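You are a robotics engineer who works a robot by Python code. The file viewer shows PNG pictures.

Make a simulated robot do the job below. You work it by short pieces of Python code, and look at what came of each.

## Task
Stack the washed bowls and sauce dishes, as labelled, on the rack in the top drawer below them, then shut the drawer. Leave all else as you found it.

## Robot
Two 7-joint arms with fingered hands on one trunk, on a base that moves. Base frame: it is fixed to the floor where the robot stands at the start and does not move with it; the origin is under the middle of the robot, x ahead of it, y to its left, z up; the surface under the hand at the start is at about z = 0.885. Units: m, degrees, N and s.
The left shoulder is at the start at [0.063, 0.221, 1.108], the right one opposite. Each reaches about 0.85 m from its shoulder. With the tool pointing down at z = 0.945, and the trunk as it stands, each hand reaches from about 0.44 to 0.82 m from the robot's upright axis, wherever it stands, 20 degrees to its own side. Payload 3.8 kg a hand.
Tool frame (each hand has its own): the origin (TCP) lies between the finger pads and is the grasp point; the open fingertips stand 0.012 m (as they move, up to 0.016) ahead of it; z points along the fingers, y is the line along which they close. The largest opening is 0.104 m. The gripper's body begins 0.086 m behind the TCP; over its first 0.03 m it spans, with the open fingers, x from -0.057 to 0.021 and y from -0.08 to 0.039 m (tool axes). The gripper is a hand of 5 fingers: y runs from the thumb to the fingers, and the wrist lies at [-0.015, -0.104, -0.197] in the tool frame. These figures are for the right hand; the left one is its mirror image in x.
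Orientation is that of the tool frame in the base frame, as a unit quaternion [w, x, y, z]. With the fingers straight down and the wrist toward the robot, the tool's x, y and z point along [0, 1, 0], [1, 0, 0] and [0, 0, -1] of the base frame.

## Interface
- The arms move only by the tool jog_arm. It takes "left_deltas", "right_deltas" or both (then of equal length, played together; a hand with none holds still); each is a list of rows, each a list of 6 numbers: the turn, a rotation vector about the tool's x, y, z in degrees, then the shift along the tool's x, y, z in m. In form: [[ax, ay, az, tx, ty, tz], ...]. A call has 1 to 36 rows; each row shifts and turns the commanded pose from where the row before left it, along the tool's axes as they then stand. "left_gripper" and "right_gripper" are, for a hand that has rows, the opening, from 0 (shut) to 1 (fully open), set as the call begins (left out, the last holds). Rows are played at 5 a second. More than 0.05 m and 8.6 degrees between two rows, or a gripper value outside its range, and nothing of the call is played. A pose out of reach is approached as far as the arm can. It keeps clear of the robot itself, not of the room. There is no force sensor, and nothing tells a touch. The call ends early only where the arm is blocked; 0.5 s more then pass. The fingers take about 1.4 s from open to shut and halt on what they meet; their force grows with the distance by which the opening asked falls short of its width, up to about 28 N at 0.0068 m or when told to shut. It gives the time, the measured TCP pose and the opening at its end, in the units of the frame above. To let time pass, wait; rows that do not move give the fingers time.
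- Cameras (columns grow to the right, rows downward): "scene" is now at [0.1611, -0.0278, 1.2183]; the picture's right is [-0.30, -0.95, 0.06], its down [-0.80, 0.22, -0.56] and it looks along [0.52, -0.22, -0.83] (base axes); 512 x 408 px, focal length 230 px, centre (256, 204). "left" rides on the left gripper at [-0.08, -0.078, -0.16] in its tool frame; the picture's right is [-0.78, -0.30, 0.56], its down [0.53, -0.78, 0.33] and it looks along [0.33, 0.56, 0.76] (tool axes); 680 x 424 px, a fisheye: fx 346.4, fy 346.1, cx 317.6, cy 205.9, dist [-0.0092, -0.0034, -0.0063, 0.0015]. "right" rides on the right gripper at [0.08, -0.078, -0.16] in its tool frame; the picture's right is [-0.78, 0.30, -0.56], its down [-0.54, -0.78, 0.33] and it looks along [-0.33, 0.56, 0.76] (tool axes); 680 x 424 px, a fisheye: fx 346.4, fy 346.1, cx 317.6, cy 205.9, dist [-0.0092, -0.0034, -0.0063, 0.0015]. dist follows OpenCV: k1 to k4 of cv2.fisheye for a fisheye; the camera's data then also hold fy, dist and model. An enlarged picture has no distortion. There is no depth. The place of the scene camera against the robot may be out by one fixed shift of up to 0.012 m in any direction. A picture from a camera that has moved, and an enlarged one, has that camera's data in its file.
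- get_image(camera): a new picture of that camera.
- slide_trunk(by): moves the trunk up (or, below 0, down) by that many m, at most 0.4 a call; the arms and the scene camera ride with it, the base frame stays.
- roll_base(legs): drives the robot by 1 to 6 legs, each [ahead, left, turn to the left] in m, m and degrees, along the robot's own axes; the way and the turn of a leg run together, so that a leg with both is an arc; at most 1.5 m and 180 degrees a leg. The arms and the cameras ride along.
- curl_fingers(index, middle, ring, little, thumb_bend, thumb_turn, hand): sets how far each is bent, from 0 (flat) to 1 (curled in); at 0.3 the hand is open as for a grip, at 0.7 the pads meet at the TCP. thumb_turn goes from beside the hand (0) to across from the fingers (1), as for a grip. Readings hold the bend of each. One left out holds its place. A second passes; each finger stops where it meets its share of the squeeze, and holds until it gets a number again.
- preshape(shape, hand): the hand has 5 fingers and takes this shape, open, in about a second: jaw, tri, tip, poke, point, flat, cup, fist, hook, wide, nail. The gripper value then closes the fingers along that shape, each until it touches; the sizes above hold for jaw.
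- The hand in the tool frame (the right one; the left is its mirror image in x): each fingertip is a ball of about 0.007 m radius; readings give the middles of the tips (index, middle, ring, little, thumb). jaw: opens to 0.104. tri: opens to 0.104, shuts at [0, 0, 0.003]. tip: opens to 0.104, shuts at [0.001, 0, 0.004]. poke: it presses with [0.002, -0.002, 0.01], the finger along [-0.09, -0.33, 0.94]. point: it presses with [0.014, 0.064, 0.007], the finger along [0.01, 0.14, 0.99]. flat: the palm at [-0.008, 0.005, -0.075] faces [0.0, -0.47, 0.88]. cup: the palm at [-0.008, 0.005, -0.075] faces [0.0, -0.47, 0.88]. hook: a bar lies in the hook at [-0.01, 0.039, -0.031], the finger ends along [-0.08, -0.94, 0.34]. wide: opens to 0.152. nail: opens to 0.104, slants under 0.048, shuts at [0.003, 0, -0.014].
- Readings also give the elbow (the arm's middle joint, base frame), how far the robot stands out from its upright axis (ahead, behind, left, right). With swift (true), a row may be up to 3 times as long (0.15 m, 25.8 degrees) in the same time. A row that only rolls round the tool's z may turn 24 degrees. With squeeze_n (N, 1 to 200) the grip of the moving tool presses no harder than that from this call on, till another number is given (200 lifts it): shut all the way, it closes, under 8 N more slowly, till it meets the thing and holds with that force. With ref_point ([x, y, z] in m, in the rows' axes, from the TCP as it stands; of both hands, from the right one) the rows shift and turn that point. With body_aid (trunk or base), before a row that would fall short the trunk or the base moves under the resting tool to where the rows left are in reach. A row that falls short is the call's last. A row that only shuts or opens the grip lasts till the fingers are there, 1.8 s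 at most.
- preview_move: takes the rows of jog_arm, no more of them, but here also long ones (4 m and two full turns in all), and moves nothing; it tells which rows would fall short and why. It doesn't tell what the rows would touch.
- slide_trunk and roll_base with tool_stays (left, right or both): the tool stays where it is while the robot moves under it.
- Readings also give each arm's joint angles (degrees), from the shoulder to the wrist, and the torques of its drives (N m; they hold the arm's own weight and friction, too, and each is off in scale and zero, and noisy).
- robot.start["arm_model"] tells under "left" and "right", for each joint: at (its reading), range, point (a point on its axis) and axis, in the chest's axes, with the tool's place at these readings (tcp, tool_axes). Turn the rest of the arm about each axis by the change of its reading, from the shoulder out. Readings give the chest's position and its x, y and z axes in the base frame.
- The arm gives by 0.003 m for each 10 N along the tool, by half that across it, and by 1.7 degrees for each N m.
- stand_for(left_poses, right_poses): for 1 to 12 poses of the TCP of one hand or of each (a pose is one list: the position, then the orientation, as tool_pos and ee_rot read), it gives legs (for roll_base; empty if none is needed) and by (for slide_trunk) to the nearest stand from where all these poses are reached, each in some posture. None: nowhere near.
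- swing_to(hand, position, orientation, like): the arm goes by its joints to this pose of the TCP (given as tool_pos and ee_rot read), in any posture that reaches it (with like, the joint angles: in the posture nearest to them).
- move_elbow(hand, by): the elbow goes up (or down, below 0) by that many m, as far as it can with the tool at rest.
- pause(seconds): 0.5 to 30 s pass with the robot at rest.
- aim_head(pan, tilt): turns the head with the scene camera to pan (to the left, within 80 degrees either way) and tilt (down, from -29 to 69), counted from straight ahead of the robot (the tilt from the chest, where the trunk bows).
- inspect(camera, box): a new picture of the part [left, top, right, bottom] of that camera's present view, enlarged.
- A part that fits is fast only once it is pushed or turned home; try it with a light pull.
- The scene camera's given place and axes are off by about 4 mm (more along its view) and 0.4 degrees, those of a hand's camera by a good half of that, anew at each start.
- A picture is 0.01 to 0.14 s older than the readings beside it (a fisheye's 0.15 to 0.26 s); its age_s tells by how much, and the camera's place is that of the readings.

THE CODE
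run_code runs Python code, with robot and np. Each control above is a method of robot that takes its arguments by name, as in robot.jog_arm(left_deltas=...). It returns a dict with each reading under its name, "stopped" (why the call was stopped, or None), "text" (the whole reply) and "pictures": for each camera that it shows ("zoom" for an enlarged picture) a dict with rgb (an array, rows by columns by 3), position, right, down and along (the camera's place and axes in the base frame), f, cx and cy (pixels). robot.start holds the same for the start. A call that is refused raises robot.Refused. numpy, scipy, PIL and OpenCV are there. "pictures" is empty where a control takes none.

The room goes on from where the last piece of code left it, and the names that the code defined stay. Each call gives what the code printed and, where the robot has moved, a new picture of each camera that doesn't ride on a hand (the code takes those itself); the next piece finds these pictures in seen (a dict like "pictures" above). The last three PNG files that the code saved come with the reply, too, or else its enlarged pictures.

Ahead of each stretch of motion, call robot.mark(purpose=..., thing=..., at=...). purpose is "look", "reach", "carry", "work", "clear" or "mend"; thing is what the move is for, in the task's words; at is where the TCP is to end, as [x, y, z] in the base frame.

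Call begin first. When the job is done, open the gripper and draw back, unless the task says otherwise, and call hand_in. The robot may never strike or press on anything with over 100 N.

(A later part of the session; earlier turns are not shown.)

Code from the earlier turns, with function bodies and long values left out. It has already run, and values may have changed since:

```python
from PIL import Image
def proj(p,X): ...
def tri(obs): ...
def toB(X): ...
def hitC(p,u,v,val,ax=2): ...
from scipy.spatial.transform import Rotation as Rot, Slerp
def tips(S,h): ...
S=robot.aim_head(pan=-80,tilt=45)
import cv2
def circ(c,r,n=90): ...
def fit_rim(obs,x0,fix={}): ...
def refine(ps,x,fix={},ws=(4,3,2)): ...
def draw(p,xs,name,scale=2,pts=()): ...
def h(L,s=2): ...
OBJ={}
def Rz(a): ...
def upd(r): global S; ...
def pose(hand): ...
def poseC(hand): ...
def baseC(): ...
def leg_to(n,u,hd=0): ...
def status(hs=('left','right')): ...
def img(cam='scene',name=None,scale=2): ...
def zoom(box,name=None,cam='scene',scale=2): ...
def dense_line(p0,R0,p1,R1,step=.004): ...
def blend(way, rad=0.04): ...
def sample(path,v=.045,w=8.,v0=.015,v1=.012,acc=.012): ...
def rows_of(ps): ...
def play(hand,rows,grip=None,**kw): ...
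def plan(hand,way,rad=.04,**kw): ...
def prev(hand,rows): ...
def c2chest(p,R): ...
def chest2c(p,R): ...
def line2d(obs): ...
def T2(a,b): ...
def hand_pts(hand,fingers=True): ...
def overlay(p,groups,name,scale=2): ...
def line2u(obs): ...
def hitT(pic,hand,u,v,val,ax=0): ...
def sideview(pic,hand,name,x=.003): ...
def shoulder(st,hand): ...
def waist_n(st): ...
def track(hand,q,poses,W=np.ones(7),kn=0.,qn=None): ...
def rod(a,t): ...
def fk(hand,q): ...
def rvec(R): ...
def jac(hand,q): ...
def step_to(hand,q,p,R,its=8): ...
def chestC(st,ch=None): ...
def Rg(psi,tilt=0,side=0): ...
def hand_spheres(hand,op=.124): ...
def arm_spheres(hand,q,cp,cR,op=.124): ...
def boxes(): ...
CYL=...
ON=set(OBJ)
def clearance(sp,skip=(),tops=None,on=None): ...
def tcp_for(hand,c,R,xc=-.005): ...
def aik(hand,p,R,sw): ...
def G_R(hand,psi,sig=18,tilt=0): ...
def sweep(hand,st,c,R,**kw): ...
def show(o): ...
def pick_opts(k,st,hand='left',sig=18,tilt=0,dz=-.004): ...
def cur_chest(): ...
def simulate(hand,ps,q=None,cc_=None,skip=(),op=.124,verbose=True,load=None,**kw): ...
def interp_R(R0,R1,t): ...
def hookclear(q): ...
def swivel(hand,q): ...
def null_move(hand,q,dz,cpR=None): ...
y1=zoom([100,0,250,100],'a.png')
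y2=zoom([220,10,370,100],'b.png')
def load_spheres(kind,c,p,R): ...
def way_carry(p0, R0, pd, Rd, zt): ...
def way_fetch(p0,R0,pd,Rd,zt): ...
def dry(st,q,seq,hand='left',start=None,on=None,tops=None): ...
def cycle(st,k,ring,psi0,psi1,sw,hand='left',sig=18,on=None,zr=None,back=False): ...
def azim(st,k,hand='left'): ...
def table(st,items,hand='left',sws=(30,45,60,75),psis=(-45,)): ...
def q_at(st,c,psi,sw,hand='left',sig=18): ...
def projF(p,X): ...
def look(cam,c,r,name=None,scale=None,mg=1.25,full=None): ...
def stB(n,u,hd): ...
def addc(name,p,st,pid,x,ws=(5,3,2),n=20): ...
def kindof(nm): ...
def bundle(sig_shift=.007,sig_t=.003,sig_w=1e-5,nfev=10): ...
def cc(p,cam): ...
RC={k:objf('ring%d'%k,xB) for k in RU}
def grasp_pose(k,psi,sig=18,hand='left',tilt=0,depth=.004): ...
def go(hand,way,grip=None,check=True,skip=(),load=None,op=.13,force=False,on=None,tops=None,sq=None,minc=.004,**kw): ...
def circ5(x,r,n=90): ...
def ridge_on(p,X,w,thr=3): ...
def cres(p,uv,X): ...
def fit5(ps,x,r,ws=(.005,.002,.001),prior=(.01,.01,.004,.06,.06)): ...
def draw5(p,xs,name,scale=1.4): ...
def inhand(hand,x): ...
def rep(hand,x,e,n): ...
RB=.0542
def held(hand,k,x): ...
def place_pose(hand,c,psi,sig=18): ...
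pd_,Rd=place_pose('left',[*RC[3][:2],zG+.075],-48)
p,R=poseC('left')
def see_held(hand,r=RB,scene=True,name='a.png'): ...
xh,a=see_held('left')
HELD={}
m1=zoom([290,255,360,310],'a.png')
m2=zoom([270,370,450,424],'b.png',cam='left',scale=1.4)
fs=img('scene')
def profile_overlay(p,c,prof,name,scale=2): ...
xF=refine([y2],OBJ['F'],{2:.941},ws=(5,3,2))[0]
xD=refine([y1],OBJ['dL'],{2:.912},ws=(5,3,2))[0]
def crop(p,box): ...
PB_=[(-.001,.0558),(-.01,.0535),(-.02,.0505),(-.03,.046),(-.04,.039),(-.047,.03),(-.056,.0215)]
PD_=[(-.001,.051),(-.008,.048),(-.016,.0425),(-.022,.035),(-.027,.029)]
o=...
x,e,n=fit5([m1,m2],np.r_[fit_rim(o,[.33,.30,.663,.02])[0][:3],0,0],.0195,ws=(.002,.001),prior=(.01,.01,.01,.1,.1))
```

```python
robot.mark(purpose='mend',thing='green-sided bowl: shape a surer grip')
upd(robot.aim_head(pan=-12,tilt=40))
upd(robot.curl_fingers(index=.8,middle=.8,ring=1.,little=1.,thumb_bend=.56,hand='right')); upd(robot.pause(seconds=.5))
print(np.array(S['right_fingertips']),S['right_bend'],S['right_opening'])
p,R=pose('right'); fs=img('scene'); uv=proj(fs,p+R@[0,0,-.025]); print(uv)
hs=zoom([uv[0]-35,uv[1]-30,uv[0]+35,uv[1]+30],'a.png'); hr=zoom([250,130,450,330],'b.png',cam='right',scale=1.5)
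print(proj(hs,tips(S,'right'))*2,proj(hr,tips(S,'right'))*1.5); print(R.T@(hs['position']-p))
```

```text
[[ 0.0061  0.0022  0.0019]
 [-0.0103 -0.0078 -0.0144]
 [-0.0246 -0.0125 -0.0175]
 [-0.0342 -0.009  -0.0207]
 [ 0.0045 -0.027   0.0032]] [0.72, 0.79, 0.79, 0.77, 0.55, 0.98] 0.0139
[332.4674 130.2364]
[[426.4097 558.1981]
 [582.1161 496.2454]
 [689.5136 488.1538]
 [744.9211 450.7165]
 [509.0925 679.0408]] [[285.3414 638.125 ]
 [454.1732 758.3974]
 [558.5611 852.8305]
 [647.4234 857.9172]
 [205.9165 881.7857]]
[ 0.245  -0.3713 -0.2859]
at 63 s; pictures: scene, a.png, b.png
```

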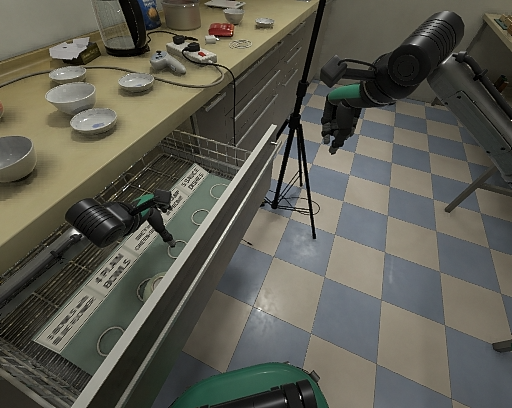

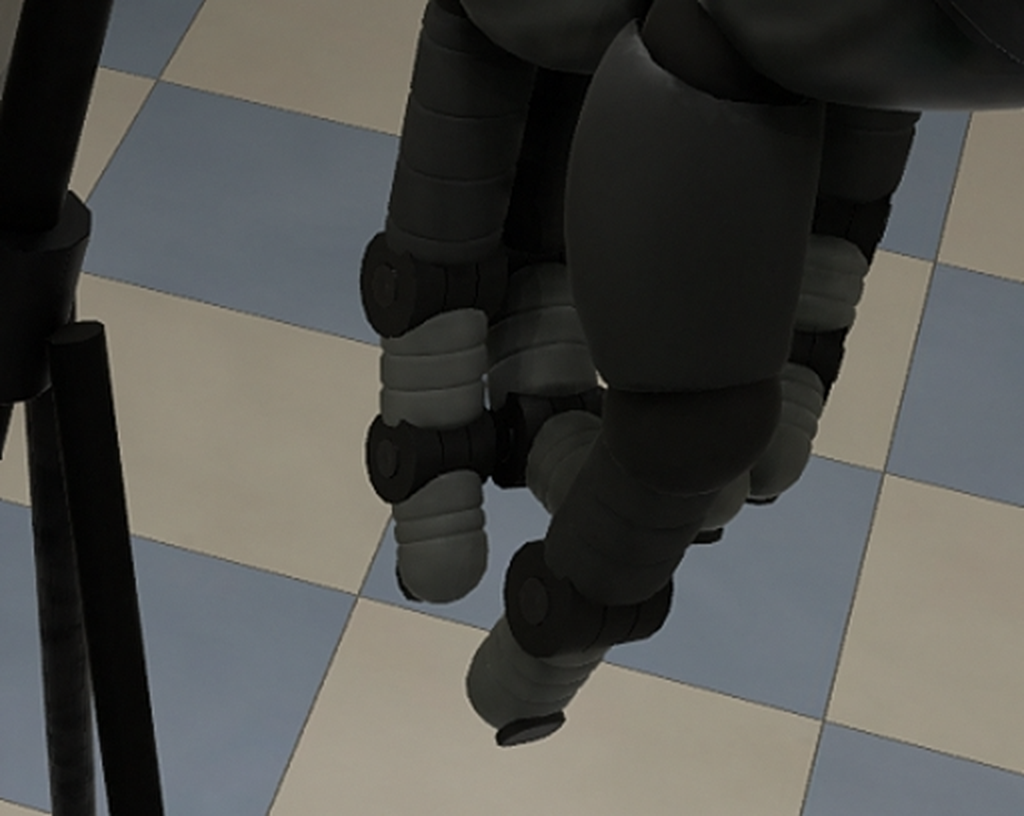

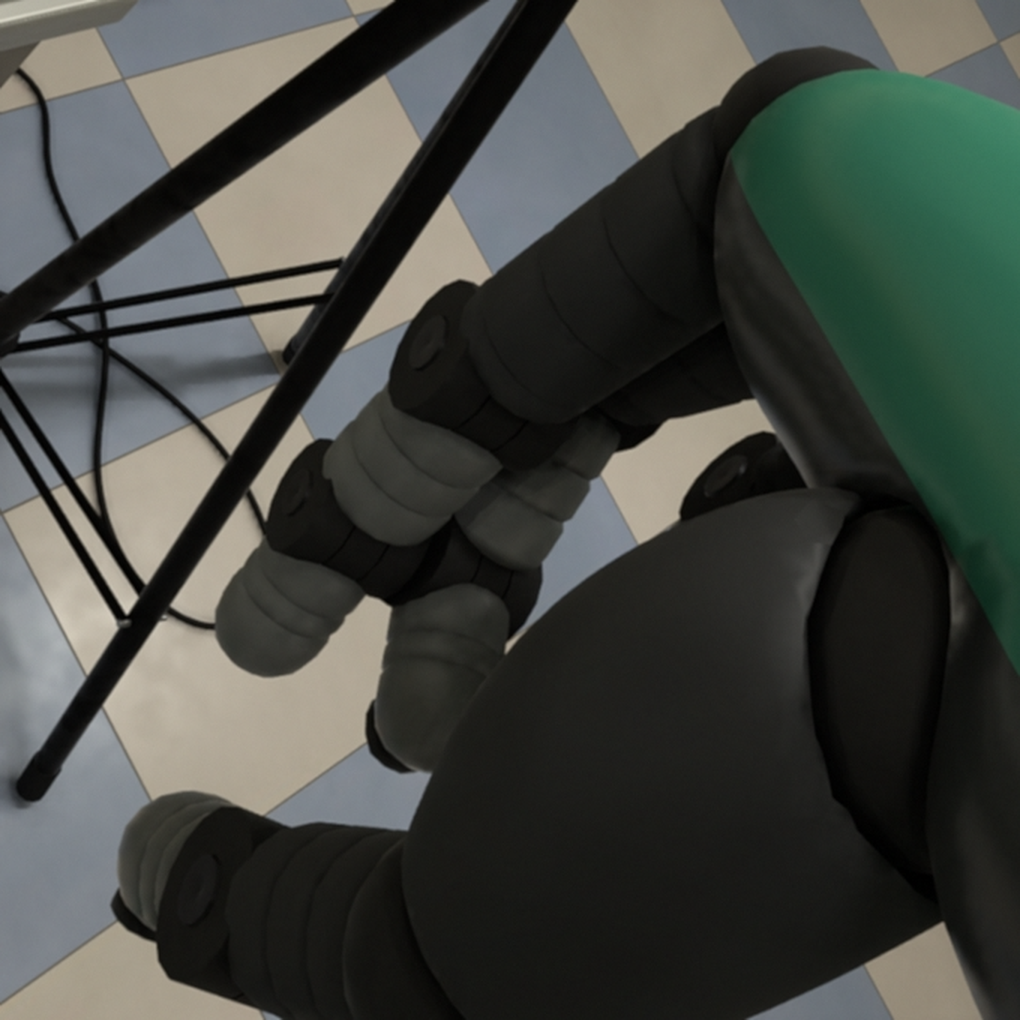

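```python
print('thumb IP',R.T@(tri([(hs,534/2,601/2),(hr,200/1.5,888/1.5)])-p),'DIP',R.T@(tri([(hs,388/2,458/2),(hr,299/1.5,491/1.5)])-p),'PIP',R.T@(tri([(hs,387/2,286/2),(hr,429/1.5,341/1.5)])-p))
print('idx ball',R.T@(tri([(hs,443/2,558/2),(hr,270/1.5,622/1.5)])-p),'thumb ball',R.T@(tri([(hs,513/2,686/2),(hr,178/1.5,852/1.5)])-p))
r=robot.get_image(camera='right'); print({k:v for k,v in r.items() if k not in('pictures',)})
hr2=zoom([250,130,450,330],'b.png',cam='right',scale=1.5)
```

```text
thumb IP [ 0.0127 -0.0349 -0.0172] DIP [ 0.0151  0.011  -0.0115] PIP [ 0.0186  0.0193 -0.0361]
idx ball [0.0063 0.002  0.0017] thumb ball [ 0.0052 -0.0254  0.0058]
{'stopped': None, 'text': 'taken', 'taken': ''}
at 63 s; pictures: b.png
```

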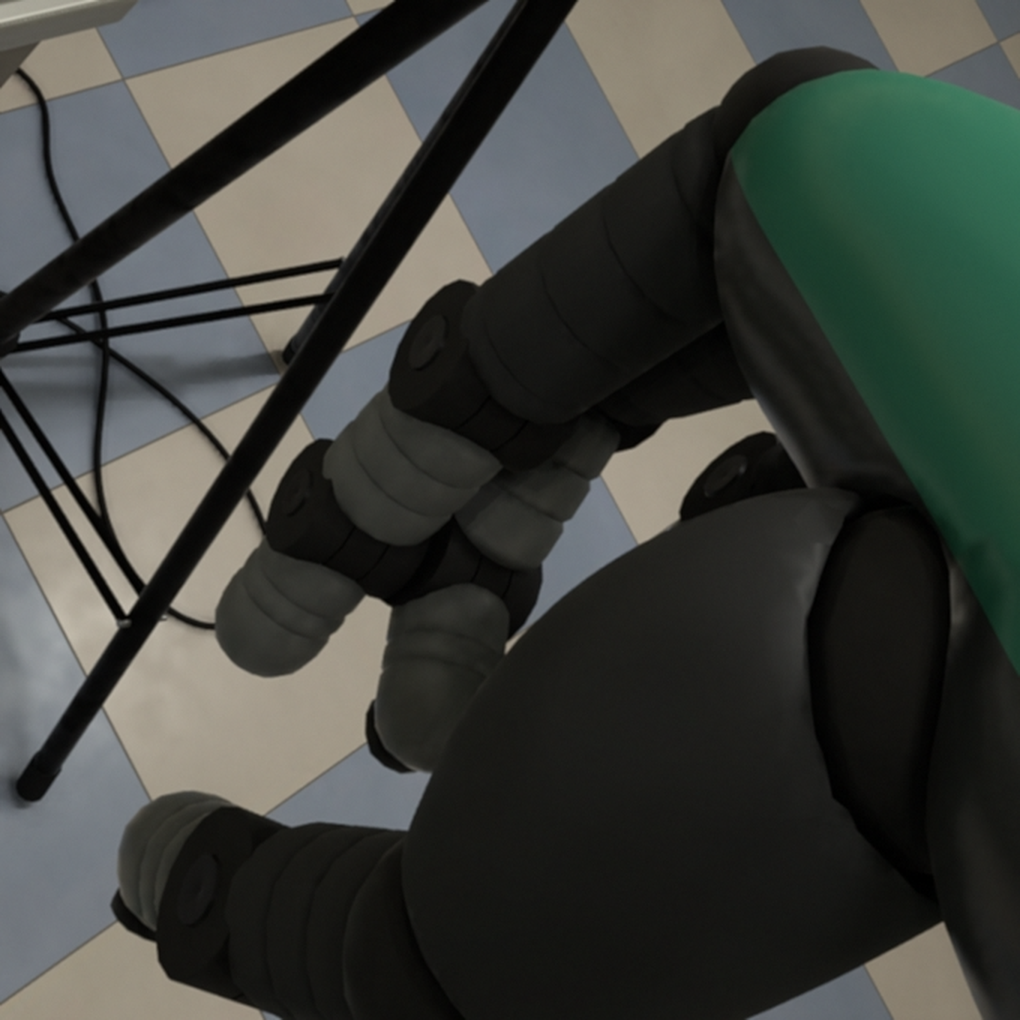

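```python
def go2(wl,wr,gl=None,gr=None,check=True,skip=(),sq=None,**kw):
    pl=sample(blend([poseC('left')]+list(wl)),**kw); pr=sample(blend([poseC('right')]+list(wr)),**kw); n=max(len(pl),len(pr))
    def stretch(ps):
        t=np.linspace(0,len(ps)-1,n); P=np.array([a[0] for a in ps]); Rr=Slerp(np.arange(len(ps)),Rot.from_matrix([a[1] for a in ps]))(t).as_matrix()
        return list(zip(np.stack([np.interp(t,np.arange(len(ps)),P[:,k]) for k in range(3)],1),Rr))
    pl,pr=stretch(pl),stretch(pr)
    if check:
        a=simulate('left',pl,skip=skip,op=.03); b=simulate('right',pr,skip=skip,op=.03)
        if min(a[1][0],b[1][0])<.004 or max(a[2],b[2])>.002: print('NOT PLAYED'); return False
    rl,rr=rows_of(pl),rows_of(pr); k=int(np.ceil(len(rl)/36)); m=int(np.ceil(len(rl)/k))
    for i in range(0,len(rl),m):
        ex={}
        if i==0:
            if gl is not None: ex['left_gripper']=gl
            if gr is not None: ex['right_gripper']=gr
            if sq: ex['squeeze_n']=sq
        if upd(robot.jog_arm(left_deltas=rl[i:i+m],right_deltas=rr[i:i+m],**ex))['stopped']: return False
    return True
CYL['Ginv']=(.314,.305,.04,.655)
robot.mark(purpose='reach',thing='bowl with blue flower',at=toB([.62,.644,.93]).tolist())
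pl,Rl=poseC('left'); pr,Rr_=poseC('right'); b=baseC()
go2([(np.r_[pl[:2],1.01],Rl)],[(np.r_[b[:2],0]+Rz(b[2])@np.array([.5,-.3,1.01]),Rr_)],sq=200)
upd(robot.curl_fingers(index=.74,middle=.74,ring=.5,little=.5,thumb_bend=.48,thumb_turn=1.,hand='left'))
upd(robot.roll_base(legs=[leg_to(-.005,.46,0)])); upd(robot.aim_head(pan=10,tilt=42)); status()
print(np.array(S['left_fingertips']),S['left_bend']); print(np.array(S['right_fingertips']),S['right_bend'])
img('scene','a.png',2.5); hl=zoom([230,130,430,330],'b.png',cam='left',scale=1.5)
```

```text
rows 10 clear 28 counter sph 3 row 2 | load 9000 None None| err 0.1 | lim j6 15 | dq 6 | q [  64.   37.  -32.  120.   48. -100.   63.] elb [0.43 0.55 0.98]
  rows 10 clear 173 bar sph 29 row 0 | load 9000 None None| err 0.1 | lim j6 19 | dq 2 | q [ 52.  61. -15. 120.  61. -96.  33.] elb [-0.32  0.13  1.02]
t 70.7 base [-0.0044  0.4599 -1.1589] chest [0.0176 0.4623 1.1157] stopped None
left [0.5252 0.5669 1.0105] y [ 0.99  0.11 -0.01] z [ 0.03 -0.31 -0.95] open 0.0199 q [63.7, 37.2, -31.8, 119.4, 47.7, -99.8, 62.3] elb [0.275 0.841 0.983]
right [0.492  0.1509 1.0097] y [ 1.   -0.02  0.  ] z [ 0.  0. -1.] open 0.0072 q [51.9, 61.3, -14.8, 120.0, 60.5, -96.2, 33.1] elb [ 0.164 -0.014  1.016]
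[[-0.0051 -0.0019 -0.0016]
 [ 0.0099 -0.0009 -0.0032]
 [ 0.028   0.0342  0.0001]
 [ 0.0432  0.0359 -0.0118]
 [-0.0002 -0.0352  0.0026]] [0.74, 0.74, 0.5, 0.5, 0.52, 1.0]
[[ 0.0048 -0.0122 -0.014 ]
 [-0.0102 -0.0096 -0.0165]
 [-0.025  -0.0106 -0.063 ]
 [-0.0357 -0.0094 -0.0676]
 [ 0.0045 -0.027   0.0032]] [0.8, 0.8, 1.0, 1.0, 0.55, 0.98]
at 71 s; pictures: scene, a.png, b.png
```

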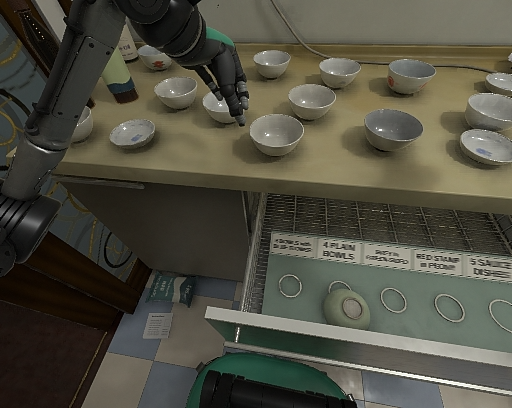

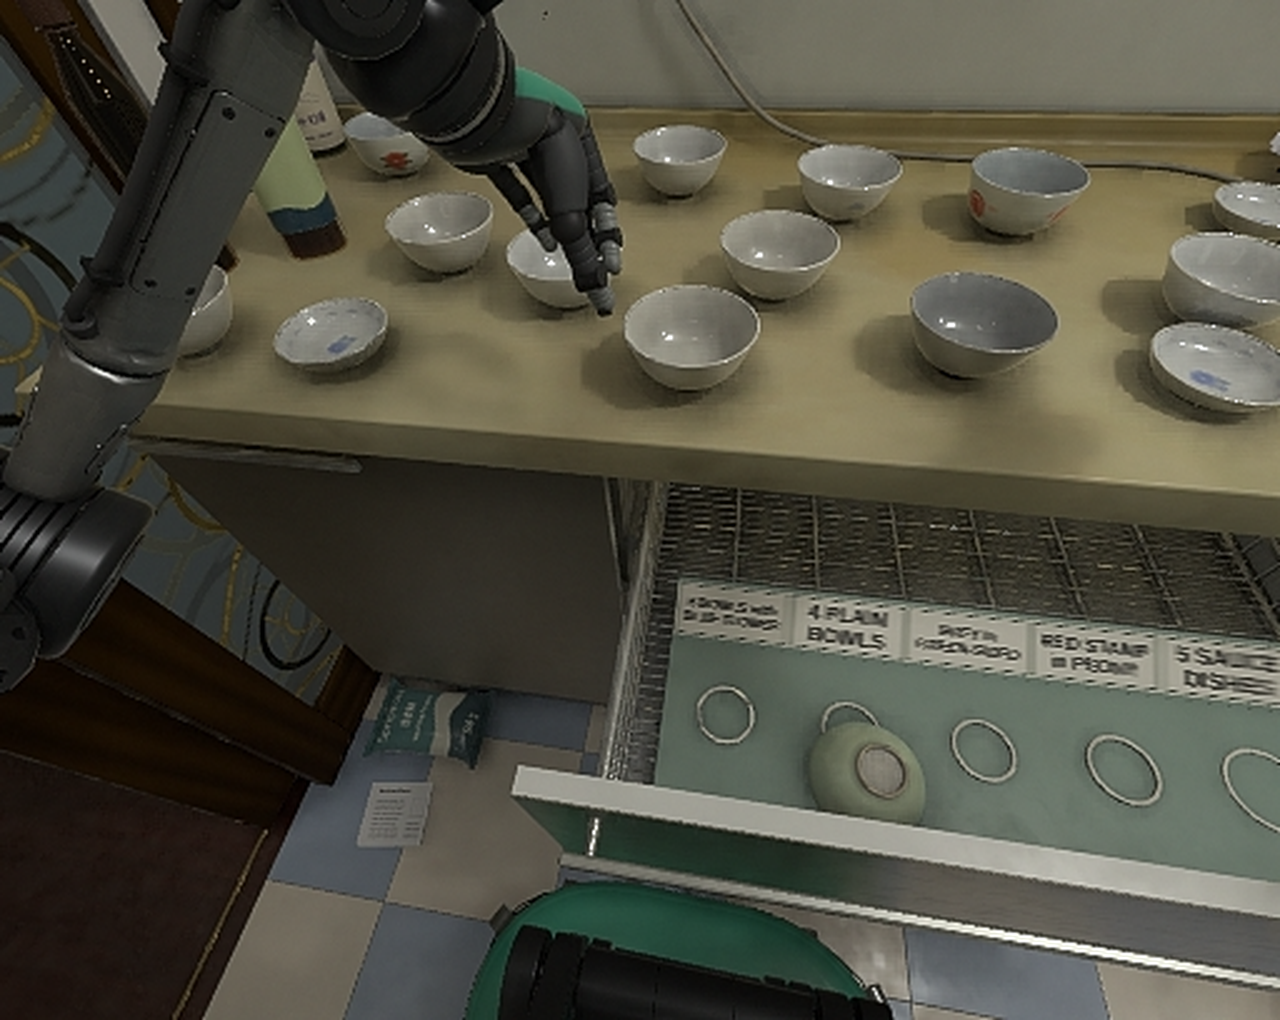

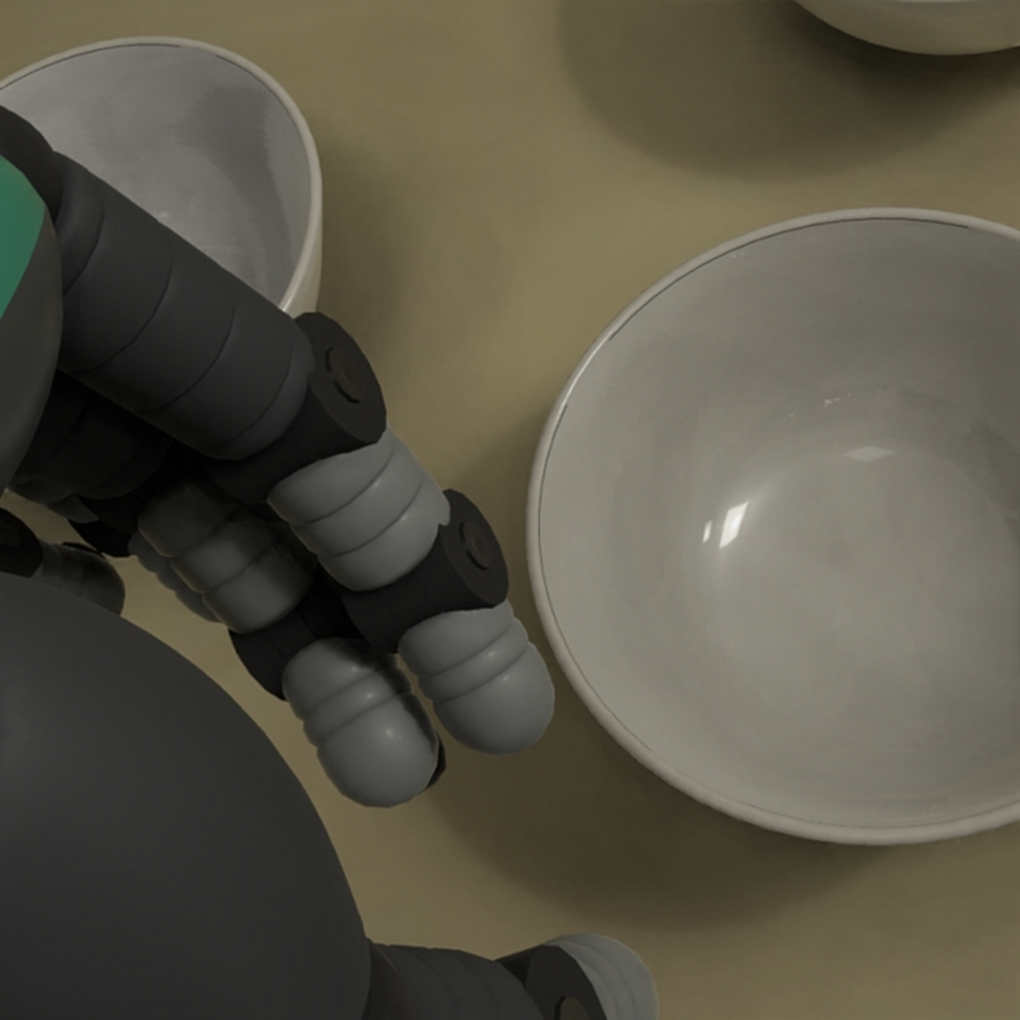

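```python
MODE={'left':'pinch','right':'pinch'}
_hs_wide=hand_spheres
def hand_spheres(hand,op=.124):
    if MODE[hand]=='wide': return _hs_wide(hand,op)
    m=1 if hand=='right' else -1; a=np.array([0,.6018,.7987]); W=np.array([-.015,-.1044,-.1973])
    L=[(*W,.036),(*(W+a*.03),.034),(*(W+a*.055),.034),(*(W+a*.08),.033),(.084,-.085,-.169,.019),(.05,-.084,-.168,.012),
       (-.015,-.02,-.1,.03),(-.003,.01,-.082,.02),(-.035,.005,-.085,.02),(0,.03,-.066,.014),(-.02,.03,-.066,.014),(-.04,.026,-.07,.013),
       (0,-.026,-.066,.019),(0,-.036,-.044,.012),(.002,-.036,-.017,.0105),(.002,-.029,.003,.0078)]
    L+=[(.006,-.004,-.0035,.007),(.007,.007,-.014,.009),(.009,.018,-.037,.01),(-.01,-.004,-.0075,.007),(-.01,.008,-.015,.009),(-.01,.02,-.036,.01),
        (-.028,.034,0,.0075),(-.028,.039,-.013,.009),(-.028,.036,-.036,.01),(-.043,.036,-.012,.007),(-.043,.036,-.035,.009)]
    L=np.array(L); L[:,0]*=m; return L
MID=np.array([.0025,-.004,-.0055])
def pinch_pose(c,psi,hand='left',sig=18,tilt=0,depth=.007,rho=.0425):
    R=G_R(hand,psi,sig,tilt); M=MID*[1 if hand=='left' else -1,1,1]
    return np.array(c[:3])-Rz(psi)@np.array([rho,0,0])-[0,0,depth]-R@M,R
# clearance of the hand alone by yaw, first level, ring 1 and ring 3 with a left neighbour
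for sig in(18,25):
  for psi in(-45,-52,-60,-70,-80):
    p,R=pinch_pose([*RC[1][:2],.662],psi,sig=sig); H=hand_spheres('left'); sp=np.c_[H[:,:3]@R.T+p,H[:,3]]; c=clearance(sp,skip=('tray','Ginv'))
    p,R=pinch_pose([*RC[3][:2],.662],psi,sig=sig); sp=np.c_[H[:,:3]@R.T+p,H[:,3]]
    print(sig,psi,'ring1 %.0f %s %s'%(c[0]*1000,c[1],c[2]),'ring3',['%.0f %s%s'%(c[0]*1000,c[1],c[2]) for c in [clearance(sp,skip=('tray','Ginv'),tops={2:z}) for z in(None,.662,.677,.707)]])
x=OBJ['Bf'].copy(); ON.discard('Bf')
pp,Rp=pinch_pose(x,-5); pd_,Rd=pinch_pose([*RC[1][:2],.662],-55)
ps=sample(blend([poseC('left'),(pp+[0,0,.05],Rp),(pp,Rp)])); q=simulate('left',ps)[0]
ps=sample(blend([(pp,Rp)]+way_carry(pp,Rp,pd_,Rd,1.022))); _=simulate('left',ps,q,load=load_spheres('b',x[:3],pp,Rp),skip=('tray',))
```

```text
18 -45 ring1 -3 sideL 6 ring3 ['-3 panel4', '-3 panel4', '-3 panel4', '-4 s28']
18 -52 ring1 -4 sideL 6 ring3 ['5 panel4', '5 panel4', '5 panel4', '-2 s212']
18 -60 ring1 -4 sideL 6 ring3 ['16 panel4', '8 s214', '4 s213', '-8 s212']
18 -70 ring1 -2 sideL 6 ring3 ['33 panel4', '-2 s214', '-3 s214', '-11 s212']
18 -80 ring1 2 sideL 6 ring3 ['35 counter0', '-7 s214', '-10 s214', '-15 s213']
25 -45 ring1 -11 sideL 6 ring3 ['12 panel4', '12 panel4', '12 panel4', '-12 s28']
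25 -52 ring1 -11 sideL 6 ring3 ['22 panel4', '16 s214', '6 s213', '-8 s212']
25 -60 ring1 -10 sideL 6 ring3 ['35 panel4', '7 s214', '1 s213', '-13 s212']
25 -70 ring1 -6 sideL 6 ring3 ['44 counter0', '-3 s214', '-4 s214', '-15 s212']
25 -80 ring1 -1 sideL 3 ring3 ['16 counter0', '-7 s214', '-11 s214', '-16 s213']
  rows 8 clear 28 counter sph 35 row 7 | load 9000 None None| err 0.1 | lim j6 15 | dq 9 | q [ 60.  38. -30.  91.  55. -77.  29.] elb [0.26 0.85 0.97]
  rows 21 clear -4 sideL sph 19 row 20 | load 5 counter 0| err 0.2 | lim j4 8 | dq 7 | q [ 20.  39. -48. 111.  54. -52.  -6.] elb [0.12 0.85 0.87]
at 71 s; pictures: none, as the robot has not moved
```

```python
ON.add('Bf'); ON.discard('W'); x=OBJ['W'].copy()
fs=img('scene'); zl=zoom([215,190,300,345],'a.png')
print('left top wire',[hitC(fs,a/2.5,b/2.5,.731).round(3) for a,b in[(652,485),(606,775)]])
for psi0 in(0,-25):
  for psi1 in(58,70):
    pp,Rp=pinch_pose(x,psi0,'right'); pd_,Rd=pinch_pose([*RC[1][:2],.662],psi1,'right'); print(psi0,psi1)
    ps=sample(blend([poseC('right'),(pp+[0,0,.05],Rp),(pp,Rp)])); q=simulate('right',ps)[0]
    ps=sample(blend([(pp,Rp)]+way_carry(pp,Rp,pd_,Rd,1.022))); q=simulate('right',ps,q,load=load_spheres('b',x[:3],pp,Rp),skip=('tray',))[0]; print(swivel('right',q))
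    P,R,pts_,_=fk('right',q); cp,cR=cur_chest()
    SL=arm_spheres('left',np.array(S['left_joint angles']),cp,cR); mind=9
    for qq in simulate('right',ps,simulate('right',sample(blend([poseC('right'),(pp+[0,0,.05],Rp),(pp,Rp)])),verbose=False)[0],verbose=False)[4]:
        SR=arm_spheres('right',qq,cp,cR); mind=min(mind,(np.linalg.norm(SL[:,None,:3]-SR[None,:,:3],axis=2)-SL[:,None,3]-SR[None,:,3]).min())
    print('to left arm',mind)
```

```text
left top wire [array([0.564, 0.547, 0.731]), array([0.261, 0.542, 0.731])]
0 58
  rows 9 clear 6 dA sph 28 row 8 | load 9000 None None| err 0.1 | lim j6 19 | dq 13 | q [ 66.  44. -19.  62.  64. -77.  -0.] elb [0.24 0.04 1.01]
  rows 24 clear -14 panel sph 7 row 23 | load 5 counter 0| err 0.2 | lim j4 10 | dq 10 | q [ 17.  38. -42. 110.  60. -57. -18.] elb [0.1  0.07 0.87]
46.71149124544844
to left arm 0.1530187834265049
0 70
  rows 9 clear 6 dA sph 28 row 8 | load 9000 None None| err 0.1 | lim j6 19 | dq 13 | q [ 66.  44. -19.  62.  64. -77.  -0.] elb [0.24 0.04 1.01]
  rows 23 clear -17 panel sph 7 row 22 | load 5 counter 0| err 0.2 | lim j6 14 | dq 9 | q [ 22.  34. -41. 103.  68. -66. -32.] elb [0.12 0.09 0.87]
45.03567529215858
to left arm 0.146094263079467
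-25 58
  rows 9 clear 6 dA sph 28 row 8 | load 9000 None None| err 0.1 | lim j6 19 | dq 9 | q [ 59.  45. -21.  78.  46. -75.  36.] elb [0.23 0.04 0.99]
  rows 23 clear -15 panel sph 7 row 22 | load 5 counter 0| err 0.2 | lim j4 10 | dq 8 | q [ 17.  38. -41. 110.  60. -57. -18.] elb [0.1  0.08 0.87]
46.2743215880769
to left arm 0.15140857927482976
-25 70
  rows 9 clear 6 dA sph 28 row 8 | load 9000 None None| err 0.1 | lim j6 19 | dq 9 | q [ 59.  45. -21.  78.  46. -75.  36.] elb [0.23 0.04 0.99]
  rows 25 clear -17 panel sph 7 row 24 | load 5 counter 0| err 0.2 | lim j6 15 | dq 6 | q [ 22.  34. -41. 103.  68. -66. -32.] elb [0.12 0.09 0.87]
44.97168251945689
to left arm 0.1464755389167324
at 71 s; pictures: a.png
```

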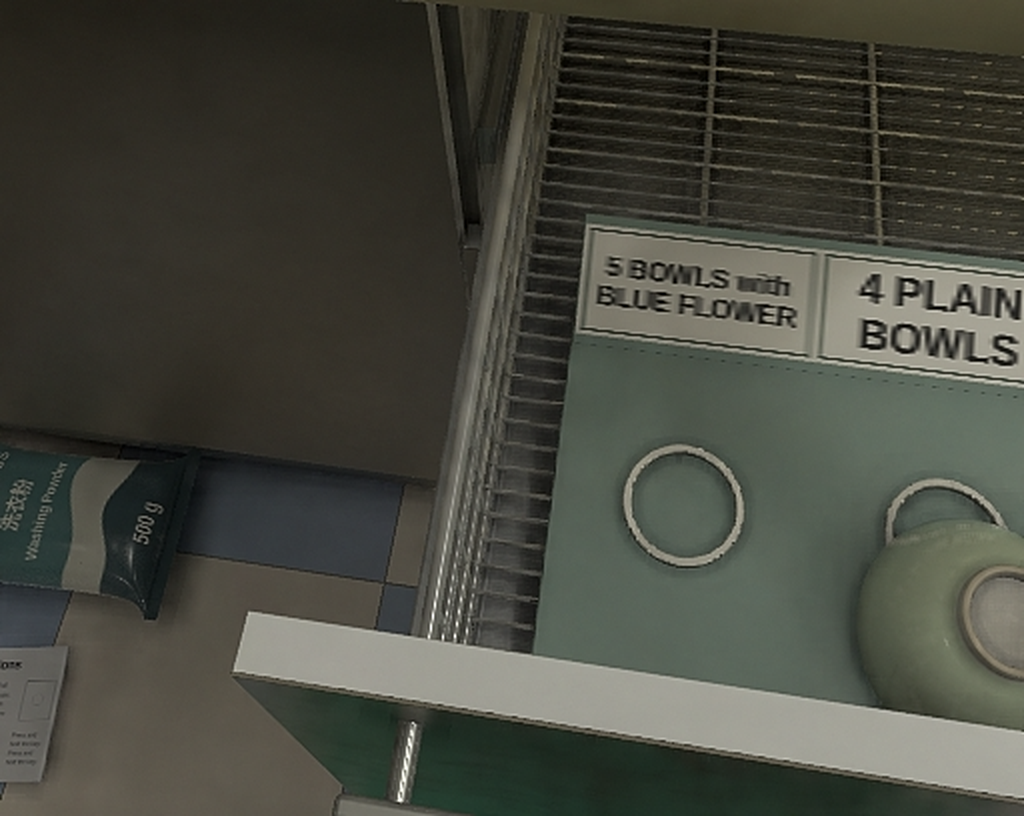

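```python
print('top wire',hitC(zl,535/2,15/2,.731),hitC(zl,424/2,635/2,.731))
for dz in(.04,.06,.08):
    q=null_move('right',S['right_joint angles'],dz); print('dz',dz,q.round(),swivel('right',q))
    pp,Rp=pinch_pose(x,-30,'right'); pd_,Rd=pinch_pose([*RC[1][:2],.662],60,'right')
    ps=sample(blend([poseC('right'),(pp+[0,0,.05],Rp),(pp,Rp)])); q=simulate('right',ps,q)[0]
    ps=sample(blend([(pp,Rp)]+way_carry(pp,Rp,pd_,Rd,1.022))); q=simulate('right',ps,q,skip=('tray',))[0]; print(swivel('right',q))
    for psi in(105,120):
        Rf=G_R('right',psi,0); pf=np.array([.314,.305,.666])
        ps=sample(blend([(pd_,Rd),(pd_+[0,0,.07],Rd,.02),(pf+[0,0,.06],Rf,.02),(pf,Rf)])); simulate('right',ps,q,skip=('tray','Ginv'))
```

```text
top wire [0.5683 0.5447 0.731 ] [0.2591 0.5454 0.731 ]
dz 0.04 [ 60.  70. -27. 120.  67. -89.  37.] 67.31866608648909
  rows 9 clear 6 dA sph 28 row 8 | load 9000 None None| err 0.1 | lim j4 24 | dq 9 | q [ 64.  50. -33.  80.  48. -72.  47.] elb [0.22 0.02 1.01]
  rows 24 clear -2 panel sph 7 row 23 | load 9000 None None| err 0.1 | lim j4 11 | dq 7 | q [ 26.  43. -51. 109.  66. -52. -16.] elb [0.13 0.06 0.89]
55.89558491244009
  rows 12 clear -2 panel sph 17 row 11 | load 9000 None None| err 0.1 | lim j4 23 | dq 10 | q [ 27.  58. -49. 113.  86. -63. -73.] elb [0.11 0.   0.95]
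  rows 14 clear 2 panel sph 7 row 0 | load 9000 None None| err 0.1 | lim j4 26 | dq 9 | q [ 32.  54. -52. 109.  87. -74. -85.] elb [0.13 0.02 0.94]
dz 0.06 [ 68.  74. -36. 120.  69. -85.  38.] 72.41221899635416
  rows 9 clear 6 dA sph 28 row 8 | load 9000 None None| err 0.1 | lim j4 24 | dq 9 | q [ 68.  54. -41.  80.  53. -69.  50.] elb [0.22 0.01 1.03]
  rows 24 clear 9 panel sph 7 row 23 | load 9000 None None| err 0.1 | lim j4 11 | dq 7 | q [ 32.  46. -60. 109.  68. -47. -14.] elb [0.14 0.04 0.91]
62.748363034783495
  rows 12 clear -2 panel sph 17 row 11 | load 9000 None None| err 0.1 | lim j4 23 | dq 10 | q [ 34.  61. -58. 113.  89. -59. -73.] elb [ 0.13 -0.    0.96]
  rows 14 clear 13 panel sph 7 row 0 | load 9000 None None| err 0.1 | lim j4 26 | dq 10 | q [ 38.  56. -59. 109.  90. -70. -85.] elb [0.14 0.01 0.95]
dz 0.08 [ 80.  77. -50. 120.  72. -81.  40.] 77.18232848657293
  rows 9 clear 6 dA sph 28 row 8 | load 9000 None None| err 0.1 | lim j4 24 | dq 9 | q [ 76.  58. -54.  80.  58. -65.  53.] elb [0.21 0.   1.05]
  rows 24 clear 12 dA sph 28 row 0 | load 9000 None None| err 0.1 | lim j4 11 | dq 7 | q [ 43.  50. -72. 109.  72. -40. -10.] elb [0.17 0.03 0.94]
71.83880078994837
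  rows 12 clear -2 panel sph 17 row 11 | load 9000 None None| err 0.1 | lim j4 23 | dq 11 | q [ 45.  64. -71. 113.  93. -54. -73.] elb [ 0.14 -0.01  0.99]
  rows 14 clear 19 panel sph 17 row 0 | load 9000 None None| err 0.1 | lim j4 26 | dq 11 | q [ 48.  59. -71. 109.  95. -65. -85.] elb [0.16 0.   0.97]
at 71 s; pictures: none, as the robot has not moved
```

```python
def hand_spheres(hand,op=.124):
    if MODE[hand]=='wide': return _hs_wide(hand,op)
    m=1 if hand=='right' else -1; a=np.array([0,.6018,.7987]); W=np.array([-.015,-.1044,-.1973])
    L=[(*W,.036),(*(W+a*.03),.034),(*(W+a*.055),.034),(*(W+a*.08),.033),(.084,-.085,-.169,.019),(.05,-.084,-.168,.012),
       (-.015,-.02,-.1,.03),(-.003,.01,-.082,.02),(-.035,.005,-.085,.02),(0,.03,-.066,.014),(-.02,.03,-.066,.014),(-.04,.026,-.07,.013),
       (0,-.026,-.066,.019),(0,-.036,-.044,.012),(.002,-.036,-.017,.0105),(.002,-.029,.003,.0078)]
    L+=[(.006,-.004,-.0035,.007),(.007,.007,-.014,.009),(.009,.018,-.037,.01),(-.01,-.004,-.0075,.007),(-.01,.008,-.015,.009),(-.01,.02,-.036,.01),
        (-.028,.094,-.03,.0075),(-.028,.08,-.039,.009),(-.028,.06,-.051,.01),(-.045,.076,-.036,.007),(-.044,.05,-.055,.009)]
    L=np.array(L); L[:,0]*=m; return L
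pp,Rp=pinch_pose(OBJ['W'],-35,'right')
robot.mark(purpose='reach',thing='bowl with blue flower',at=toB(pp).tolist())
upd(robot.curl_fingers(index=.75,middle=.76,ring=0.,little=0.,thumb_bend=.54,thumb_turn=1.,hand='right'))
upd(robot.move_elbow(hand='right',by=.075)); upd(robot.aim_head(pan=-25,tilt=42))
go('right',[(pp+[0,0,.045],Rp)]); status(['right']); print(np.array(S['right_fingertips']),S['right_bend'])
a=look('right',OBJ['W'],.056,mg=1.35); b_=look('scene',OBJ['W']+[0,0,.02,0],.056,'b.png',mg=2.)
x,e,n=refine([a],OBJ['W'],{2:.941},ws=(25,10,4)); print(x,x-OBJ['W'],e,n); print(refine([a],x,{3:RB},ws=(4,))); draw(a,[x],'a.png',1.4); print(refine([b_],OBJ['W'],{2:.941},ws=(12,5,3)))
```

```text
rows 8 clear 50 dA sph 28 row 7 | load 9000 None None| err 0.1 | lim j4 24 | dq 8 | q [ 77.  54. -47.  80.  52. -74.  57.] elb [0.23 0.01 1.05]
t 76.8 base [-0.0045  0.4598 -1.1589] chest [0.0178 0.4627 1.1164] stopped None
right [0.6622 0.0739 0.9738] y [ 0.82 -0.57 -0.01] z [ 0.17  0.26 -0.95] open 0.011 q [77.8, 54.6, -47.6, 80.5, 53.1, -74.4, 57.0] elb [0.229 0.012 1.055]
[[ 0.0051 -0.0041 -0.0028]
 [-0.01   -0.0051 -0.0068]
 [-0.0321  0.0976 -0.0234]
 [-0.0534  0.0754 -0.0358]
 [ 0.     -0.029   0.0041]] [0.75, 0.76, 0.0, 0.0, 0.5, 1.0]
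[0.6947 0.0494 0.941  0.054 ] [ 0.0031  0.0001  0.     -0.0005] 0.6212514595138553 [37]
(array([0.6947, 0.0492, 0.9408, 0.0542]), 0.40250302783509706, [38])
(array([0.6919, 0.0467, 0.941 , 0.0543]), 0.5777019486277171, [79])
at 77 s; pictures: scene, b.png, a.png
```

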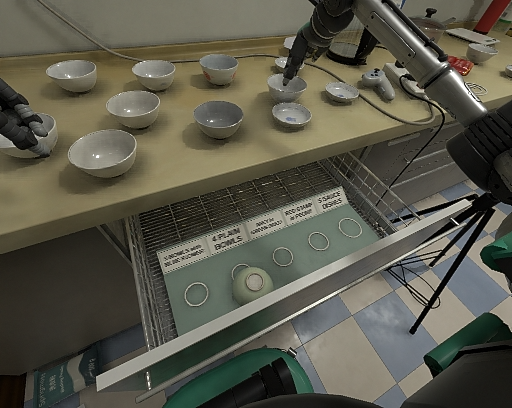

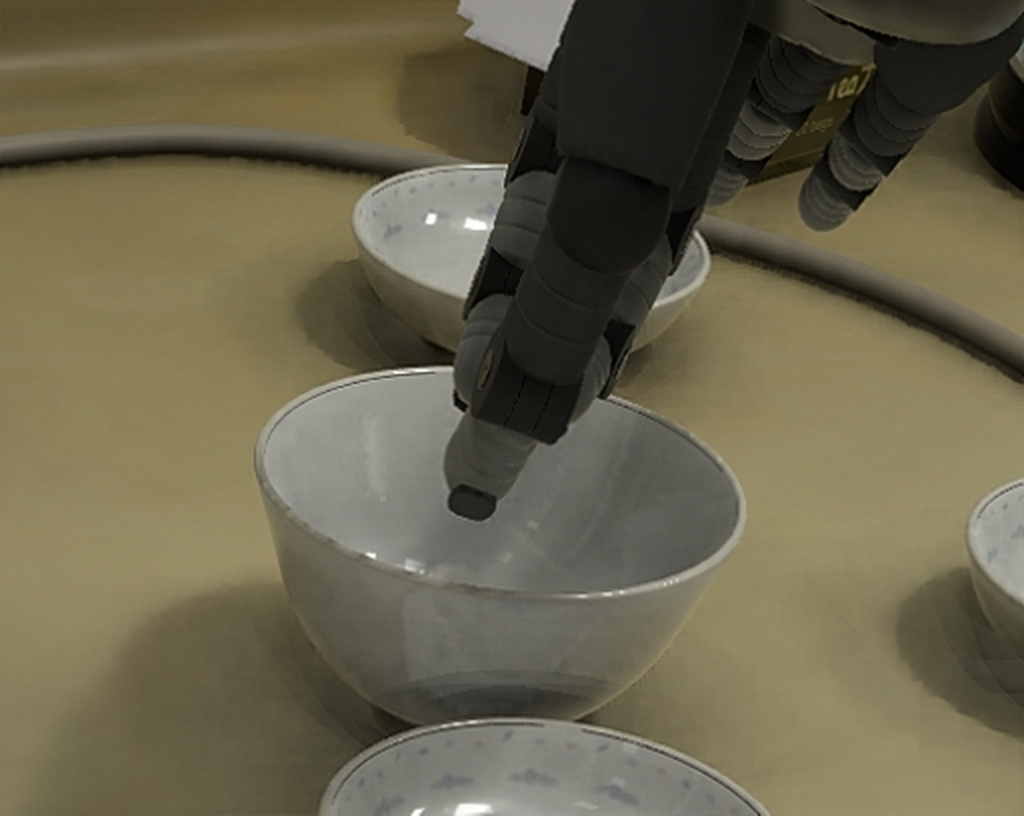

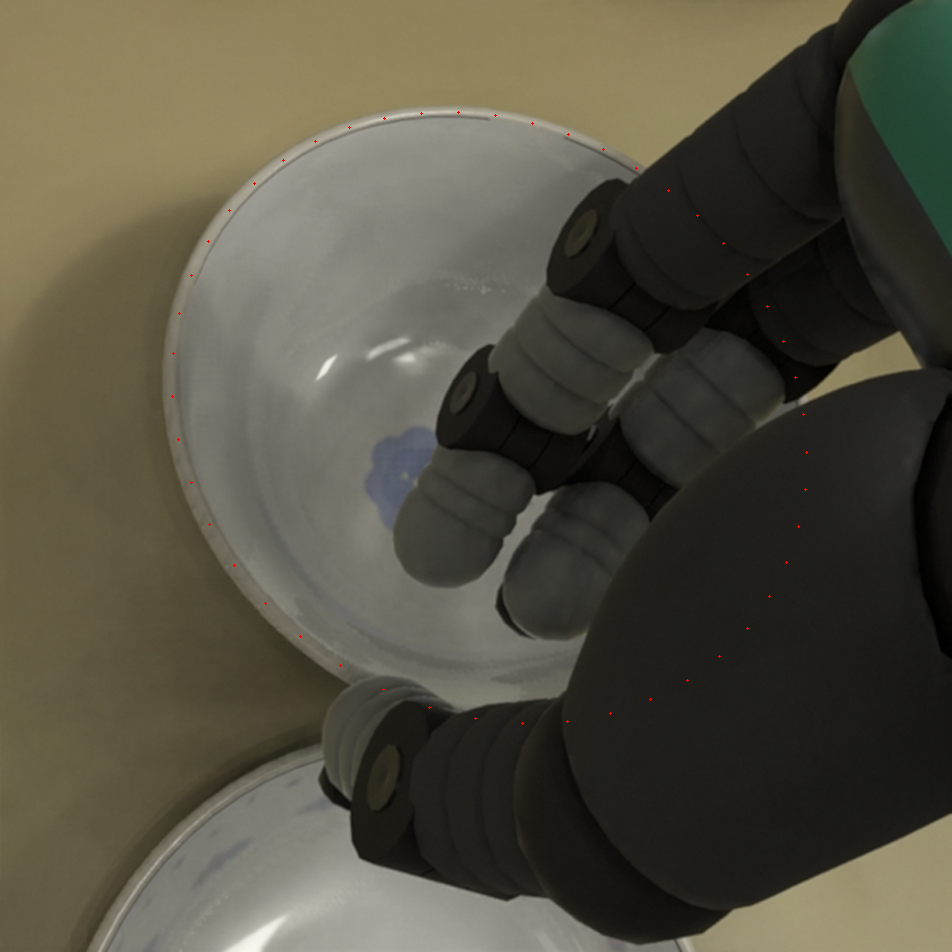

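```python
print(proj(a,tips(S,'right'))[[0,1,4]]*1.4,'seen (447,535) (557,585)')
OBJ['W'][:2]=[.6935,.0485]
pp,Rp=pinch_pose(OBJ['W'],-35,'right')
go('right',[(pp,Rp)],v=.02,v1=.005); print(poseC('right')[0]-pp)
upd(robot.curl_fingers(thumb_bend=.8,hand='right')); print(np.array(S['right_fingertips']),S['right_bend'],poseC('right')[0]-pp)
x5=np.r_[OBJ['W'][:3],0,0]; a=look('right',x5,.056,mg=1.35); b_=look('scene',x5,.056,'b.png',mg=1.8)
rep('right',*fit5([a],x5,RB)); r_=fit5([a,b_],x5,RB); rep('right',*r_); draw5(a,[(r_[0],RB)],'a.png')
```

```text
[[453.273  541.5669]
 [561.3442 598.569 ]
 [392.3066 753.6214]] seen (447,535) (557,585)
  rows 4 clear 6 dA sph 28 row 3 | load 9000 None None| err 0.1 | lim j6 41 | dq 2 | q [ 73.  55. -49.  80.  52. -69.  58.] elb [0.22 0.01 1.04]
[-0.0031  0.0006  0.0008]
[[ 0.0065 -0.001  -0.0012]
 [-0.0106  0.0001 -0.0036]
 [-0.0321  0.0976 -0.0234]
 [-0.0534  0.0754 -0.0358]
 [-0.0011 -0.013   0.0041]] [0.74, 0.74, 0.0, 0.0, 0.69, 1.0] [-0.0027  0.0016  0.0033]
rim [0.6899 0.0456 0.9412] tilt [ 1.4 -0.6] in hand [ -5.3  40.5 -10.1] [ 0.284  0.017 -0.959] e 0.05 [40]
rim [0.6893 0.0457 0.9432] tilt [-0.1  1.3] in hand [ -4.9  39.9 -12. ] [ 0.322  0.029 -0.946] e 0.21 [41, 52]
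at 80 s; pictures: scene, b.png, a.png
```

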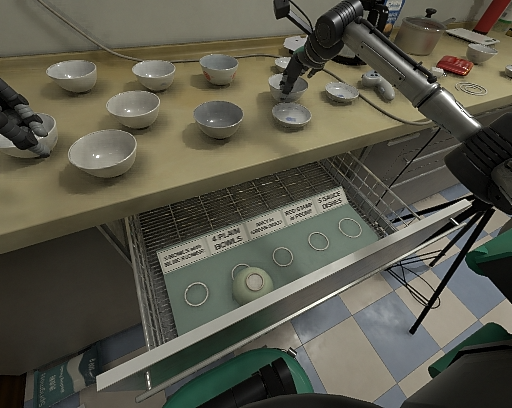

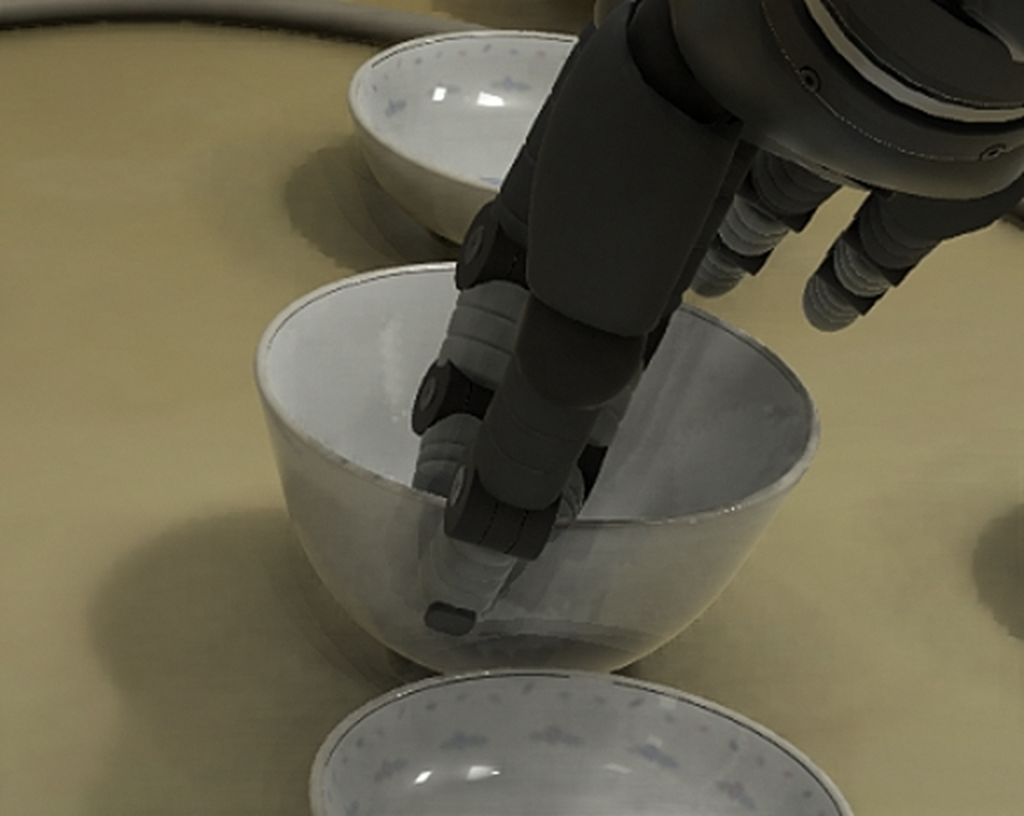

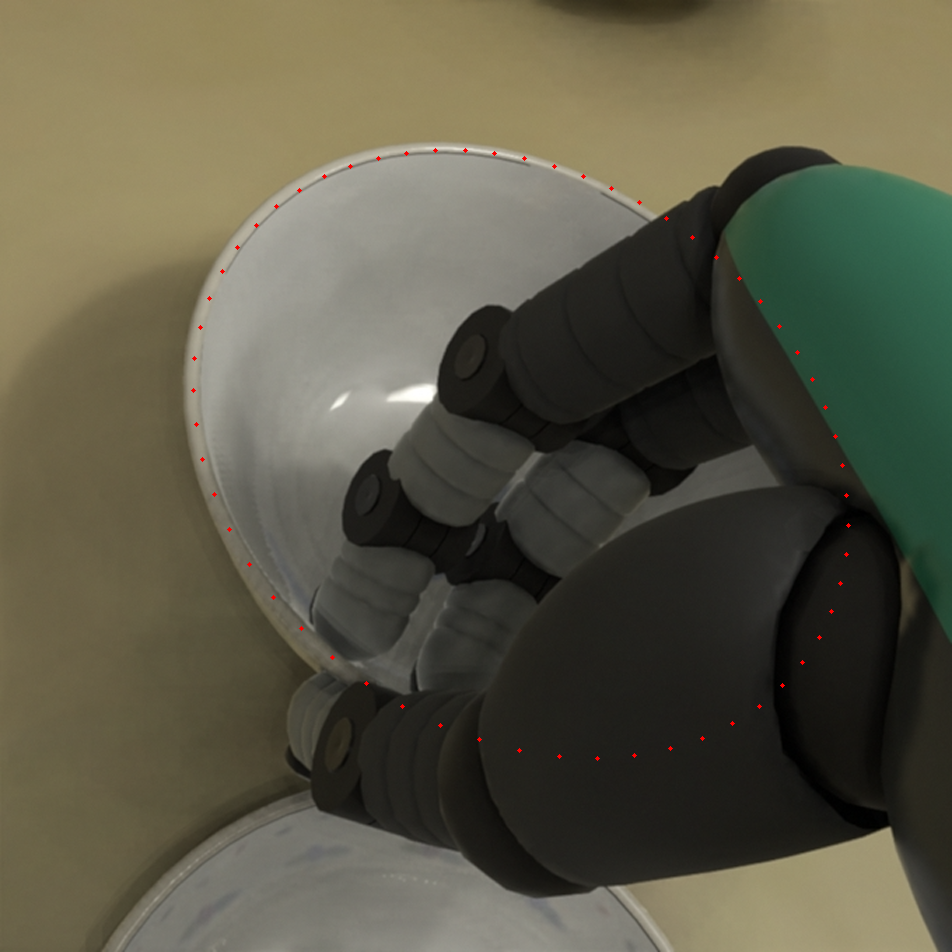

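```python
robot.mark(purpose='carry',thing='bowl with blue flower',at=toB([.34,.41,.655]).tolist())
p,R=poseC('right'); go('right',[(p+[0,0,.028],R)],check=False,v=.012,v0=.005); print(np.array(S['right_fingertips'])[[0,1,4]],S['right_bend'],poseC('right')[0]-pp)
x5=r_[0].copy(); x5[2]+=.025
a=look('right',x5,.056,mg=1.35); b_=look('scene',x5-[0,0,.015,0,0],.056,'b.png',mg=1.9)
rep('right',*fit5([a],x5,RB,ws=(.01,.004,.002,.001),prior=(.01,.01,.01,.2,.2))); r_=fit5([a,b_],x5,RB,ws=(.01,.004,.002,.001),prior=(.01,.01,.01,.2,.2)); rep('right',*r_); draw5(a,[(r_[0],RB)],'a.png'); draw5(b_,[(r_[0],RB)],'b.png',2)
```

```text
[[ 0.0067 -0.0009 -0.0023]
 [-0.0115  0.0015 -0.0031]
 [-0.0027 -0.0124  0.0037]] [0.74, 0.73, 0.0, 0.0, 0.7, 1.0] [-0.0006  0.0003  0.0286]
rim [0.675  0.0567 0.9778] tilt [15.8  6.5] in hand [ -1.3  19.5 -21.1] [ 0.147  0.251 -0.957] e 0.13 [36]
rim [0.6856 0.0495 0.9696] tilt [0.9 2.8] in hand [ -3.7  32.2 -13.2] [ 0.326  0.052 -0.944] e 0.32 [18, 12]
at 81 s; pictures: scene, a.png, b.png
```

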